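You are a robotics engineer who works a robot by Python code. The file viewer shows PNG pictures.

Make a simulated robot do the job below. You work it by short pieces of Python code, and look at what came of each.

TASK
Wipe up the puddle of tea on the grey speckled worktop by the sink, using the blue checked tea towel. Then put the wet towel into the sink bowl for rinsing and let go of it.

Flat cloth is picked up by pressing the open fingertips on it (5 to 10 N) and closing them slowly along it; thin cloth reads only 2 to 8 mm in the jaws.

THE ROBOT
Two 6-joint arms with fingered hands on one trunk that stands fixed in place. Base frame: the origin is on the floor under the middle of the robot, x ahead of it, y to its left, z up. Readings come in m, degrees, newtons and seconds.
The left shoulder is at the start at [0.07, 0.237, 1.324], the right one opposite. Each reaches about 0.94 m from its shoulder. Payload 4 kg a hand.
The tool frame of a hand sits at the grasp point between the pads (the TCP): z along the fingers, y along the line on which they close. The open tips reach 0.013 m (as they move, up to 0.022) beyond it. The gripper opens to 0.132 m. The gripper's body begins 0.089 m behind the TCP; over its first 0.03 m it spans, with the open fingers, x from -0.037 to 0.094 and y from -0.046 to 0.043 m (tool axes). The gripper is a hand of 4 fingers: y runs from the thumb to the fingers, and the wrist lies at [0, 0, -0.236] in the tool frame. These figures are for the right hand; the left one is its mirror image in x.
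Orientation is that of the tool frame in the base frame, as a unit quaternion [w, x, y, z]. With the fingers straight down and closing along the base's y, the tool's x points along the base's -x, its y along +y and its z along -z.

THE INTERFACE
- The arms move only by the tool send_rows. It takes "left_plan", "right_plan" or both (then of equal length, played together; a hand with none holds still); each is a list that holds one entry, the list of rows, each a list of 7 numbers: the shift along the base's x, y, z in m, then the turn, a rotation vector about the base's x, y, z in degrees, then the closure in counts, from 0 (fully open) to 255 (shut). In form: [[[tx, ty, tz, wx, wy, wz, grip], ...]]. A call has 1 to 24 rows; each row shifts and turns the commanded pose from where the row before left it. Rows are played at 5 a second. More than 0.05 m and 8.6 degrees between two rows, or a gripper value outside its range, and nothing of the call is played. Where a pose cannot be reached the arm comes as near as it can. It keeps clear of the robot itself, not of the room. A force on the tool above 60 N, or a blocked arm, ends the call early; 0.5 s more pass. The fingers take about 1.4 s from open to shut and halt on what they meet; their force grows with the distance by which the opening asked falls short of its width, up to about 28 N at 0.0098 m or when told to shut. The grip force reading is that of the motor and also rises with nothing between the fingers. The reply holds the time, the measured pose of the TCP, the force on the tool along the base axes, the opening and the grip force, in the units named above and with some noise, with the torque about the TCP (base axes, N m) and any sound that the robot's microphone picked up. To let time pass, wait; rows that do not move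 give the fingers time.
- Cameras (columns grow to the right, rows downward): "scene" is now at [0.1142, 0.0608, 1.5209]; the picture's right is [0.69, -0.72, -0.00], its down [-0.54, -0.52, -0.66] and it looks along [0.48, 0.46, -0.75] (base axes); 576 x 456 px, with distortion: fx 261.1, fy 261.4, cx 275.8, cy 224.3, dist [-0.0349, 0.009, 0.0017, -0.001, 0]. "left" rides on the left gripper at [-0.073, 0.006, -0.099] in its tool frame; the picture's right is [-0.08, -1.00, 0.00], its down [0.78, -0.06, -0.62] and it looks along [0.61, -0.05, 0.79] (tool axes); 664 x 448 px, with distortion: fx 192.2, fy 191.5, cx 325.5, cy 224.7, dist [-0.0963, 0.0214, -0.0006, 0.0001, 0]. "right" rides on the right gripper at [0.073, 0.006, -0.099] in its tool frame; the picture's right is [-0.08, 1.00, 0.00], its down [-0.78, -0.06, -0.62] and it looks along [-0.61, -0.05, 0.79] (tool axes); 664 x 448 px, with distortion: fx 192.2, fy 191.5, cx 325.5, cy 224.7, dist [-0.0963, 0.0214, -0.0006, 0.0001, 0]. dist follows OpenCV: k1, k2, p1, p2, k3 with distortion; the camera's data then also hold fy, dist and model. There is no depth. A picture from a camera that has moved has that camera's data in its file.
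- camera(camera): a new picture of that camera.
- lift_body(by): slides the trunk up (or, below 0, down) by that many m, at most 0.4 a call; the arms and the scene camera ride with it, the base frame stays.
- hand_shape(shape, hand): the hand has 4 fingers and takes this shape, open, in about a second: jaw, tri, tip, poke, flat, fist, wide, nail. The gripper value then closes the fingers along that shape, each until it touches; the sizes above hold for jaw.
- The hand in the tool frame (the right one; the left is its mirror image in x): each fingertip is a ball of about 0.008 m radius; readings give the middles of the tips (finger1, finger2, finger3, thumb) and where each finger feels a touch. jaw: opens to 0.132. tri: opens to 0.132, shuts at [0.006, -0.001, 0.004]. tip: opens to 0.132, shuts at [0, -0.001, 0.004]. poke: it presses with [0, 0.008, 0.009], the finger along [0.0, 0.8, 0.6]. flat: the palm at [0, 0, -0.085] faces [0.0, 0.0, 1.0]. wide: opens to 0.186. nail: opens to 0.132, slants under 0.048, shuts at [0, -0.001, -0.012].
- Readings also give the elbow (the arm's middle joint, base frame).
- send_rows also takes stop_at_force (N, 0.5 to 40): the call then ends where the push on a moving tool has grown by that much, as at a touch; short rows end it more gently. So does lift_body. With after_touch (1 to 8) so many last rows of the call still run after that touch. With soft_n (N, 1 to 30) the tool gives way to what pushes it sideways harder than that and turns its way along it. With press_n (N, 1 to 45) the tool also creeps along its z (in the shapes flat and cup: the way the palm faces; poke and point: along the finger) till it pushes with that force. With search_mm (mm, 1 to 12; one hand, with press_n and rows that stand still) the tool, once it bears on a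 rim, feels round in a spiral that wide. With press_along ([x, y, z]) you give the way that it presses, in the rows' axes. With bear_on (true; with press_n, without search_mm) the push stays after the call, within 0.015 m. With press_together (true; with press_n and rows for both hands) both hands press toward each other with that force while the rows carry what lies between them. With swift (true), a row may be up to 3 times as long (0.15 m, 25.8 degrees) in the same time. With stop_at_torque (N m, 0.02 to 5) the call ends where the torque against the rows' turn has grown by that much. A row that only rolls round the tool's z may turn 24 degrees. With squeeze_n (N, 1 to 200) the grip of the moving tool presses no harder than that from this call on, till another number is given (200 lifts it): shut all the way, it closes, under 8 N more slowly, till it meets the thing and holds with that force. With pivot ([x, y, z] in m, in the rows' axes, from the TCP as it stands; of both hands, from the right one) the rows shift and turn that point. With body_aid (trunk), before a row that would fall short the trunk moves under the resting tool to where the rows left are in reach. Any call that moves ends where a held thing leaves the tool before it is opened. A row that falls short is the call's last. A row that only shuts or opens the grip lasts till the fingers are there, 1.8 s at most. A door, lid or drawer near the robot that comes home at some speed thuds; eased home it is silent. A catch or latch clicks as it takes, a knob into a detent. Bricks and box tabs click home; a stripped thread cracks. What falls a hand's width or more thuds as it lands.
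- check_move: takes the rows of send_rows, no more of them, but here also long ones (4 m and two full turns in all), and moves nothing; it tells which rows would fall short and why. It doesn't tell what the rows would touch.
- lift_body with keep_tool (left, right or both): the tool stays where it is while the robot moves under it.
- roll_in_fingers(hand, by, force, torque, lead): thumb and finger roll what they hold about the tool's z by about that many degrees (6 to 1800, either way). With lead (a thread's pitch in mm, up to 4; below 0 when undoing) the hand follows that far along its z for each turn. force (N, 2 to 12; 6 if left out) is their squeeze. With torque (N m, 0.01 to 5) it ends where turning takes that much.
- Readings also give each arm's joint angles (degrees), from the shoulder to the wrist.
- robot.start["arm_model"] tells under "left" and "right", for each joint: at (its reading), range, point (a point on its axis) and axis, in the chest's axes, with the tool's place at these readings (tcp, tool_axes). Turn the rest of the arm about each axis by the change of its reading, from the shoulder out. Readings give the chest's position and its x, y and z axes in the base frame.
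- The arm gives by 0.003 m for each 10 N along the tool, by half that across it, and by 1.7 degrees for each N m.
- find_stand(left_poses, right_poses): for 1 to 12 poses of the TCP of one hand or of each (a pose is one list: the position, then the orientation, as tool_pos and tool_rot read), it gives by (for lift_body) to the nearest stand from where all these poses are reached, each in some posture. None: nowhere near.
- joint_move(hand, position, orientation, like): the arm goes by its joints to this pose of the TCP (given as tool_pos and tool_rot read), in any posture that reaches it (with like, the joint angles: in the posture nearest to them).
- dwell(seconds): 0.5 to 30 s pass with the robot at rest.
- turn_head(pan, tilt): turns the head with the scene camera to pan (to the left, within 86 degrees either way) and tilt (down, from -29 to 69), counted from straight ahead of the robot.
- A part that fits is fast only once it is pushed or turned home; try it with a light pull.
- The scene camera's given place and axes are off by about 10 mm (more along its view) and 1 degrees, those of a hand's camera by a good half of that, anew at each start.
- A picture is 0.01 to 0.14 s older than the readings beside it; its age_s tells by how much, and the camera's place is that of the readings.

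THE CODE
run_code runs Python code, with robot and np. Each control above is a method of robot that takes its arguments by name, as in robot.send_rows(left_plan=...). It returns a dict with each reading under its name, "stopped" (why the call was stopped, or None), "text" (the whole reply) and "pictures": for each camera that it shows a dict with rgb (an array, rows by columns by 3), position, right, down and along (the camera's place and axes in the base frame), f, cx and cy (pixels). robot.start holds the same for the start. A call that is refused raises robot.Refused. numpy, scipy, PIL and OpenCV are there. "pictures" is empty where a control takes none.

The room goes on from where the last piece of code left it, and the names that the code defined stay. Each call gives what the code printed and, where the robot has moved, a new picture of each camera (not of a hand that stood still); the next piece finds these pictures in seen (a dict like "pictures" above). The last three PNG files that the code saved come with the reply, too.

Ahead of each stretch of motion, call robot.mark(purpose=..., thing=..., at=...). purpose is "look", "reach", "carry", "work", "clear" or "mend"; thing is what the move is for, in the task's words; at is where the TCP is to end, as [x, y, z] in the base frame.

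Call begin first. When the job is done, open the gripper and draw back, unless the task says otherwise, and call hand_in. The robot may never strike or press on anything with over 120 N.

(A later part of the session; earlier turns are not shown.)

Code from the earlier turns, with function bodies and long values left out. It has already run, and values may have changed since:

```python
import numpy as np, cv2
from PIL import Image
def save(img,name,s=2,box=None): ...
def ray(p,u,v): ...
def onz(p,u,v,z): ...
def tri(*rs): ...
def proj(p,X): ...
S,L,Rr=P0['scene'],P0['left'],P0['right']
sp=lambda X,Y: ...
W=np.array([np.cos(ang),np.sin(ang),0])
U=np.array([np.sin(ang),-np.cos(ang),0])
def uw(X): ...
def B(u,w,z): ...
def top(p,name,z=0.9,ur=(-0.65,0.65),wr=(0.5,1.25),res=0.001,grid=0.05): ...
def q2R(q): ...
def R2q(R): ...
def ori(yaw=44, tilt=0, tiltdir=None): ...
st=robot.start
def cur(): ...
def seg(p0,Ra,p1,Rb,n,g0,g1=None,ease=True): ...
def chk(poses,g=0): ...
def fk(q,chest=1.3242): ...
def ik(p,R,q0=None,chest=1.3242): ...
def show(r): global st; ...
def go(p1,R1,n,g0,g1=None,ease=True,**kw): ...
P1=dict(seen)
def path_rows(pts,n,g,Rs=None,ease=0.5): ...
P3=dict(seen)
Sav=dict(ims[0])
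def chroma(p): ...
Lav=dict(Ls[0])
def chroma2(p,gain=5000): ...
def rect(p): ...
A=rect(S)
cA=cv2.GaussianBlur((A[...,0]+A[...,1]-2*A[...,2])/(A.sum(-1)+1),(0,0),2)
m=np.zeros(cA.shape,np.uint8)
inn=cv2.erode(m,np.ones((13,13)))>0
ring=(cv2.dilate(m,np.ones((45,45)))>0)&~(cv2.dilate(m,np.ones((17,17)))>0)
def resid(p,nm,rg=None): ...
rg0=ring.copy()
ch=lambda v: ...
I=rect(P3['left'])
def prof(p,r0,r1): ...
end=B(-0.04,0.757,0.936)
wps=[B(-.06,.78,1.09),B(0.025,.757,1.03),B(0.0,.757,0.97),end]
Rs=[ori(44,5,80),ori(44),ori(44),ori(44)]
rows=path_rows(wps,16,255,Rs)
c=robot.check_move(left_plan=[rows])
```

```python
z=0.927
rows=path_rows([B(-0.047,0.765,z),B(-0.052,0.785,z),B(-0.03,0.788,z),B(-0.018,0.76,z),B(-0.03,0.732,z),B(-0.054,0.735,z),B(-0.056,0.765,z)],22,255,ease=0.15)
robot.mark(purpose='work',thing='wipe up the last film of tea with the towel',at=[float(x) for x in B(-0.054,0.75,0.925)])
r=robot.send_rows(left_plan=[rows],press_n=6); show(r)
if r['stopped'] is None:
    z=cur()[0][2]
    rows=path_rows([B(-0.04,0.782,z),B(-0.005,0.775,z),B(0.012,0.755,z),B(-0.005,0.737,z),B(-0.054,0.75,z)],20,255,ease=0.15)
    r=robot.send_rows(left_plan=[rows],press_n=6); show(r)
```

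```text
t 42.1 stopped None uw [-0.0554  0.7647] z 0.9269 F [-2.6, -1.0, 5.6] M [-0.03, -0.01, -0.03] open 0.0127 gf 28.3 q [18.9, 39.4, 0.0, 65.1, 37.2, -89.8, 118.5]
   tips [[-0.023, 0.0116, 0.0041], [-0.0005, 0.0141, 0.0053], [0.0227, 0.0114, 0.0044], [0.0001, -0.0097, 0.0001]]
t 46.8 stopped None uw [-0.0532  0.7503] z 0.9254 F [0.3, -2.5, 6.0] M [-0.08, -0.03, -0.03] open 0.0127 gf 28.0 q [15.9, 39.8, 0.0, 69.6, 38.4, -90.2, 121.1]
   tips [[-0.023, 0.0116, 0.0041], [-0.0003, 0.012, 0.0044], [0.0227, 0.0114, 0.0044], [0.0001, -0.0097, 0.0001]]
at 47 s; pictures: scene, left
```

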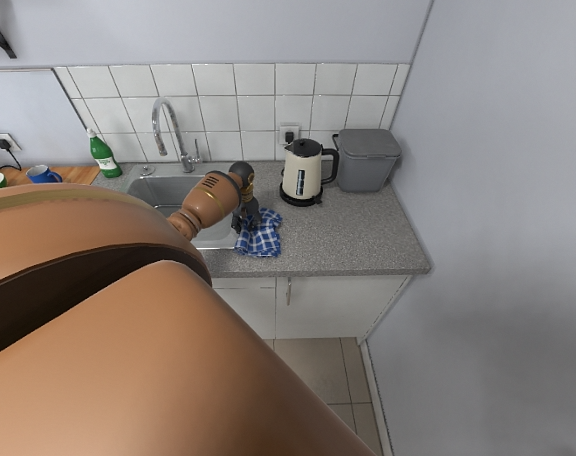

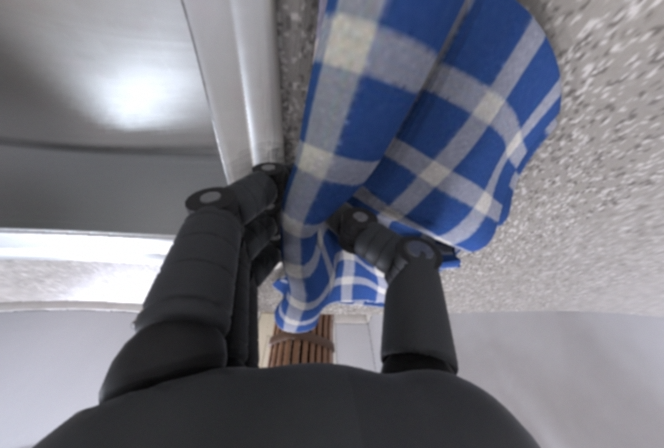

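```python
wps=[B(-.055,.757,1.01),B(-.10,.795,1.085),B(-.19,.845,1.09),B(-.25,.868,1.06)]; Rs=[ori(44,3,80),ori(44,8,80),ori(44,12,80),ori(44,15,80)]
rows=path_rows(wps,16,255,Rs)
c=robot.check_move(left_plan=[rows]); print(c['text'])
if c['text'].startswith('every row'):
    robot.mark(purpose='carry',thing='wet towel to the sink bowl',at=[float(x) for x in B(-.26,.87,.84)])
    r=robot.send_rows(left_plan=[rows]); show(r)
    def avg(cam,n=10):
        a=[robot.camera(camera=cam)['pictures'][cam] for i in range(n)]; o=dict(a[0]); o['rgb']=np.mean([i['rgb'] for i in a],axis=0); return o
    Sav2=avg('scene'); Lav2=avg('left',6)
    Image.fromarray(np.hstack([chroma2(Sav),chroma2(Sav2),chroma2(Lav2)])).save('c.png')
    resid(Sav,'before'); resid(Sav2,'now')
    print((prof(Sav2,185,235)-0.5*(prof(Sav2,120,155)+prof(Sav2,262,290))).round(1))
```

```text
every row is in reach
left fingertips at the last pose, as now bent (base frame): [[0.459, 0.807, 1.061], [0.441, 0.794, 1.055], [0.426, 0.777, 1.051], [0.457, 0.777, 1.056]]
t 50.7 stopped None uw [-0.2512  0.8675] z 1.0579 F [1.4, 0.1, -0.8] M [-0.01, -0.02, 0.01] open 0.0125 gf 27.5 q [14.2, 63.5, 0.0, 62.6, 47.9, -82.8, 110.4]
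   tips [[-0.023, 0.0116, 0.0041], [-0.0003, 0.012, 0.0044], [0.0227, 0.0114, 0.0044], [0.0001, -0.0097, 0.0001]]
puddle area 0.0046
puddle area 0.0013
puddle area -0.0025
before [121.8191 119.2252 114.8774] [124.9606 122.6012 118.7059] ratio [0.9749 0.9725 0.9677] dchroma 0.004
now [125.8445 123.3639 119.4382] [126.5967 124.1324 120.084 ] ratio [0.9941 0.9938 0.9946] dchroma -0.0005
[-1.2 -2.3 -1.3  0.7  1.9 -0.8 -0.6 -1.  -1.2  0.7  1.4  1.3  0.4 -1.7  1.4  0.2]
at 53 s; pictures: scene, left, c.png
```

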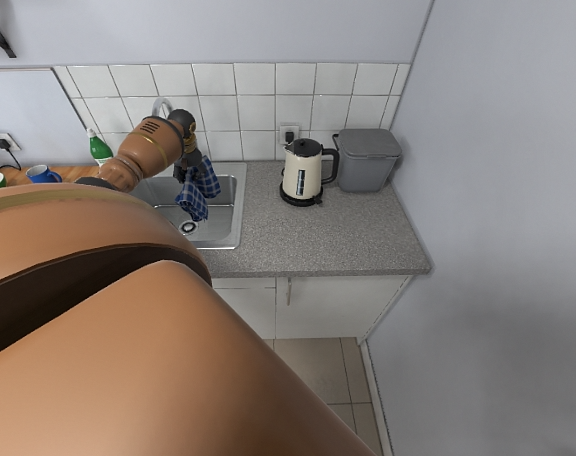

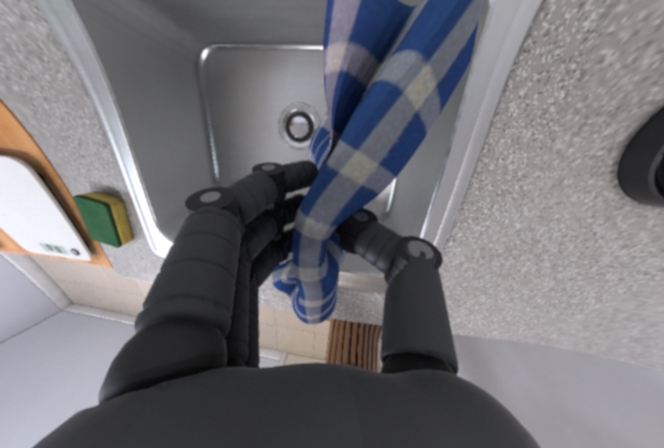

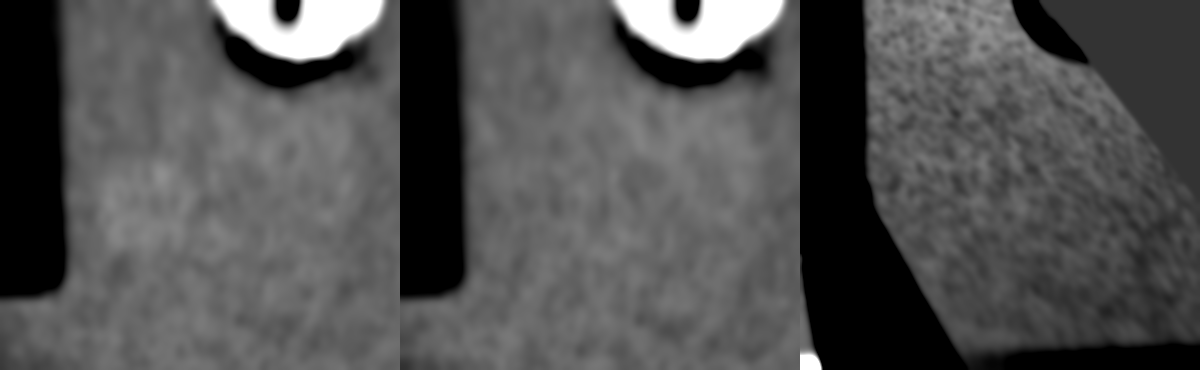

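```python
wps=[B(-.262,.872,.98),B(-.275,.87,.90),B(-.28,.865,.83)]; Rs=[ori(44,19,72),ori(44,24,64),ori(44,28,58)]
q=np.array(st['left_joint angles'])
for p,R in zip(wps,Rs):
    q,e=ik(p,R,q,1.444); pts=fk(q,1.444)[2]; print(q.round(0),round(e,4),'wrist',uw(pts[5]),pts[5][2].round(3))
rows=path_rows(wps,10,255,Rs)
c=robot.check_move(left_plan=[rows]); print(c['text'])
if c['text'].startswith('every row'):
    robot.mark(purpose='carry',thing='wet towel into the sink bowl',at=[float(x) for x in wps[-1]])
    r=robot.send_rows(left_plan=[rows]); show(r)
```

```text
[ 11.  58.   0.  57.  43. -69. 110.] 0.0 wrist [-0.2259  0.804 ] 1.204
[  9.  52.   0.  48.  39. -54. 108.] 0.0 wrist [-0.2421  0.7796] 1.116
[ 15.  45.   0.  32.  38. -37. 100.] 0.0 wrist [-0.2531  0.7573] 1.039
every row is in reach
left fingertips at the last pose, as now bent (base frame): [[0.437, 0.825, 0.838], [0.42, 0.813, 0.827], [0.406, 0.798, 0.817], [0.435, 0.796, 0.829]]
t 55.8 stopped None uw [-0.2792  0.8649] z 0.8295 F [0.0, -0.1, 0.5] M [-0.01, 0.04, -0.02] open 0.0125 gf 27.8 q [13.9, 45.3, 0.0, 33.4, 36.7, -37.3, 101.7]
   tips [[-0.023, 0.0116, 0.0041], [-0.0003, 0.012, 0.0044], [0.0227, 0.0114, 0.0044], [0.0001, -0.0097, 0.0001]]
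at 56 s; pictures: scene, left
```

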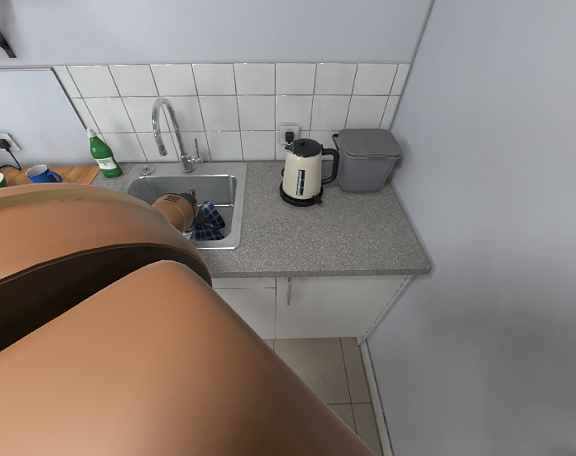

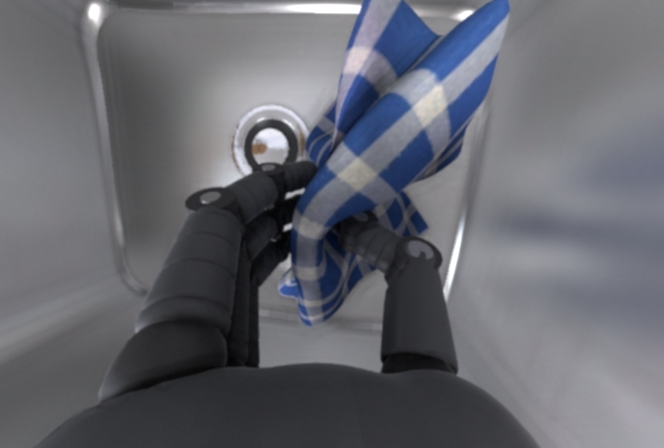

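```python
robot.mark(purpose='clear',thing='wet towel in the sink bowl',at=[float(x) for x in B(-.2,.77,1.05)])
r=robot.send_rows(left_plan=[[[0,0,0,0,0,0,0]]]); show(r)
```

```text
t 57.6 stopped None uw [-0.279  0.865] z 0.8292 F [-0.4, -0.3, 0.2] M [-0.01, -0.03, 0.02] open 0.1316 gf 0.2 q [14.2, 45.2, 0.0, 33.0, 36.5, -37.3, 101.5]
   tips [[-0.0235, 0.0729, 0.006], [0.0008, 0.072, 0.0056], [0.0226, 0.0721, 0.0055], [-0.0002, -0.0727, 0.0049]]
   left_mean force [-0.19, -0.04, -0.23]
   right_mean force [-0.11, 0.25, -0.13]
at 58 s; pictures: scene, left
```

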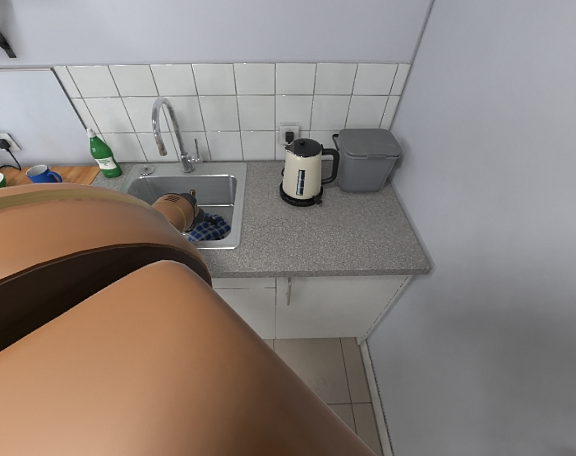

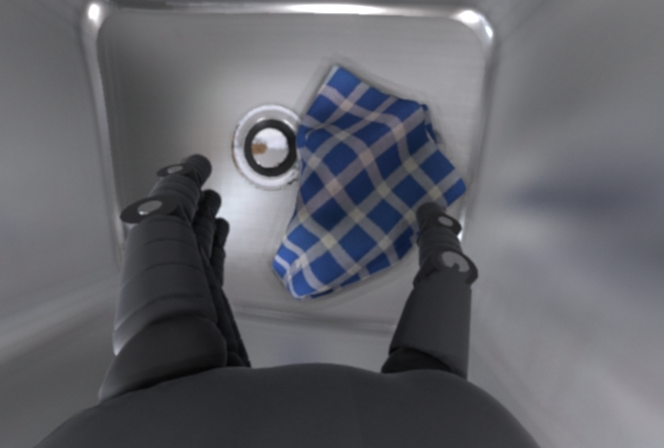

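```python
wps=[B(-.265,.845,.93),B(-.23,.82,1.01),B(-.18,.79,1.05)]; Rs=[ori(44,22,66),ori(44,16,76),ori(44,12,80)]
rows=path_rows(wps,10,0,Rs)
c=robot.check_move(left_plan=[rows]); print(c['text'])
if c['text'].startswith('every row'):
    robot.mark(purpose='clear',thing='wet towel in the sink bowl',at=[float(x) for x in wps[-1]])
    r=robot.send_rows(left_plan=[rows]); show(r)
    F=avg('scene',4)
    Image.fromarray(np.vstack([np.asarray(P1['scene']['rgb'])[80:290,0:440],F['rgb'][80:290,0:440].astype(np.uint8)])).resize((1320,1260),Image.LANCZOS).save('f.png')
    resid(F,'final')
```

```text
every row is in reach
left fingertips at the last pose, as now bent (base frame): [[0.409, 0.748, 1.058], [0.392, 0.733, 1.054], [0.376, 0.717, 1.051], [0.496, 0.626, 1.039]]
t 60.9 stopped None uw [-0.1788  0.7895] z 1.0493 F [0.4, 0.5, 0.3] M [-0.01, 0.03, 0.01] open 0.131 gf 0.0 q [-1.2, 68.7, 0.0, 84.5, 57.4, -83.7, 129.6]
   tips [[-0.0233, 0.0731, 0.0054], [0.0001, 0.0735, 0.0046], [0.0232, 0.0746, 0.0046], [0.0003, -0.0741, 0.0029]]
final [126.9334 124.5187 120.516 ] [127.2939 124.8218 120.7878] ratio [0.9972 0.9976 0.9977] dchroma -0.0003
at 61 s; pictures: scene, left, f.png
```

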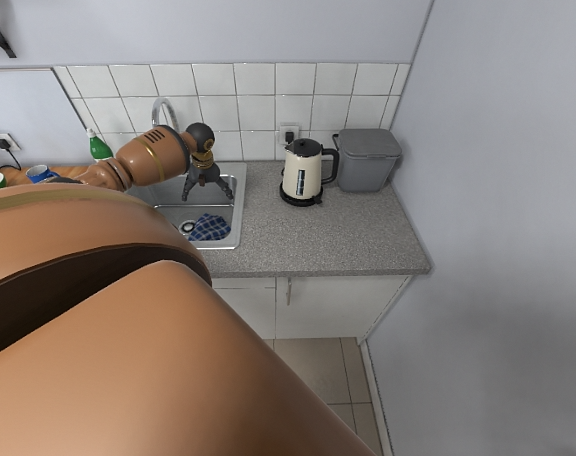

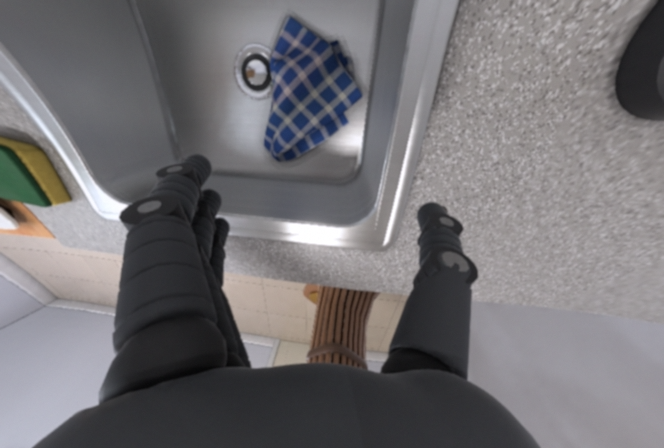

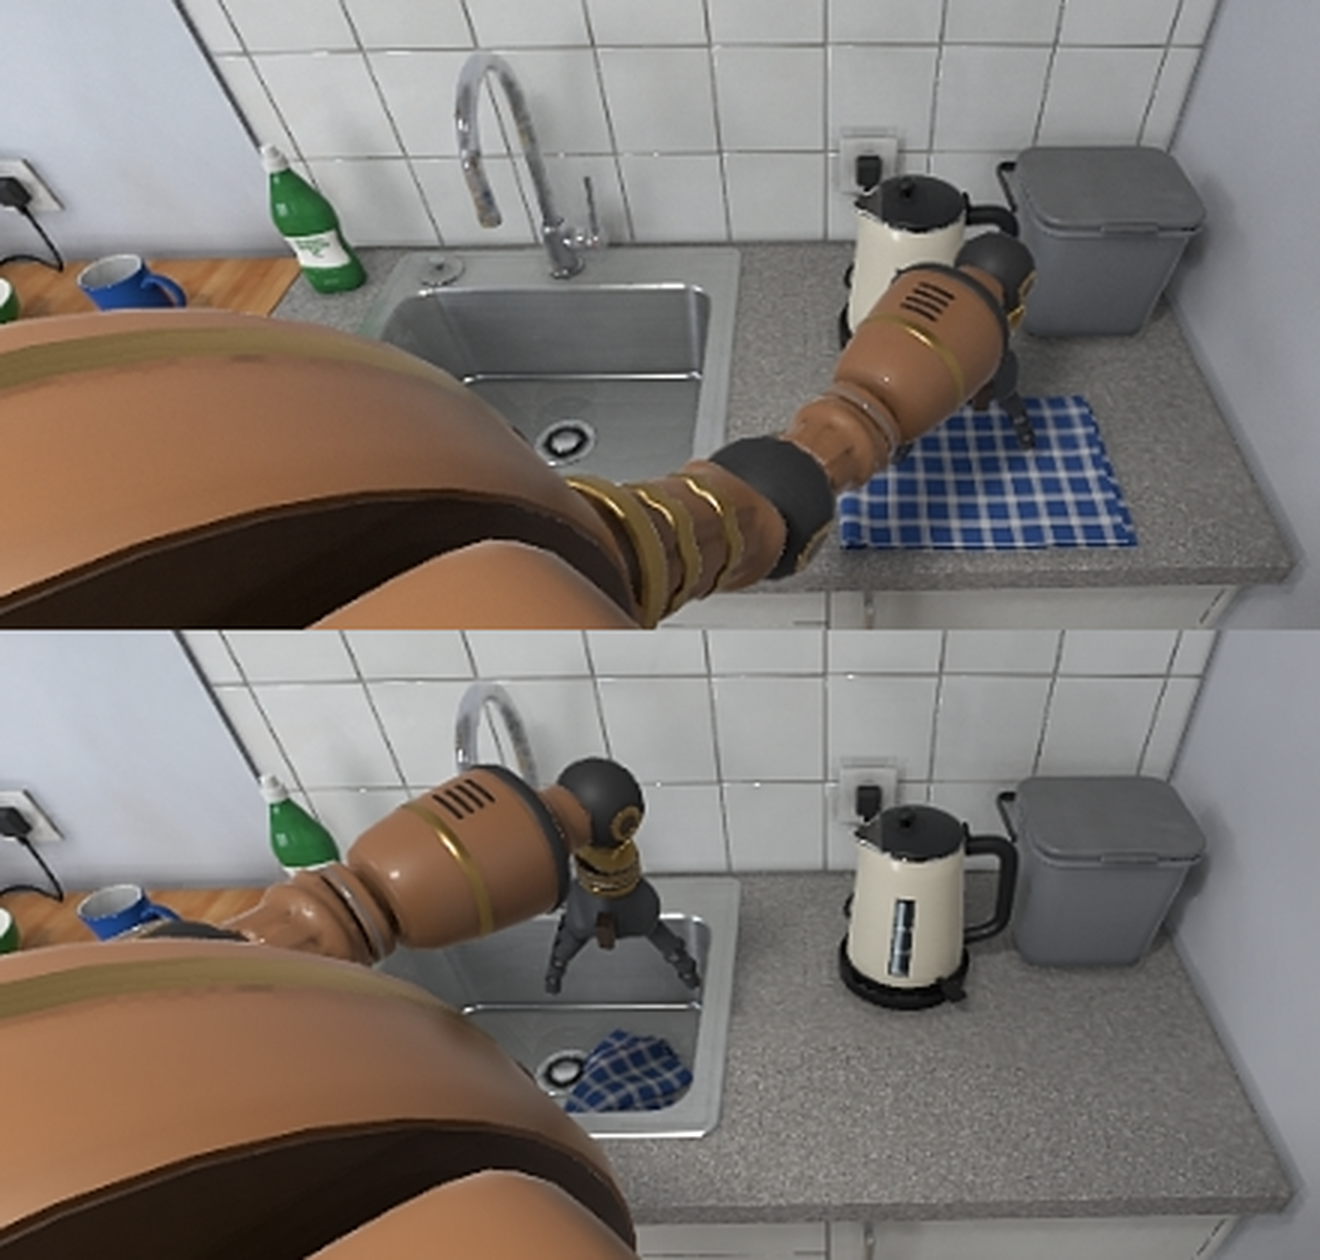

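Request:
hand_in()

```text
Handed in.
```

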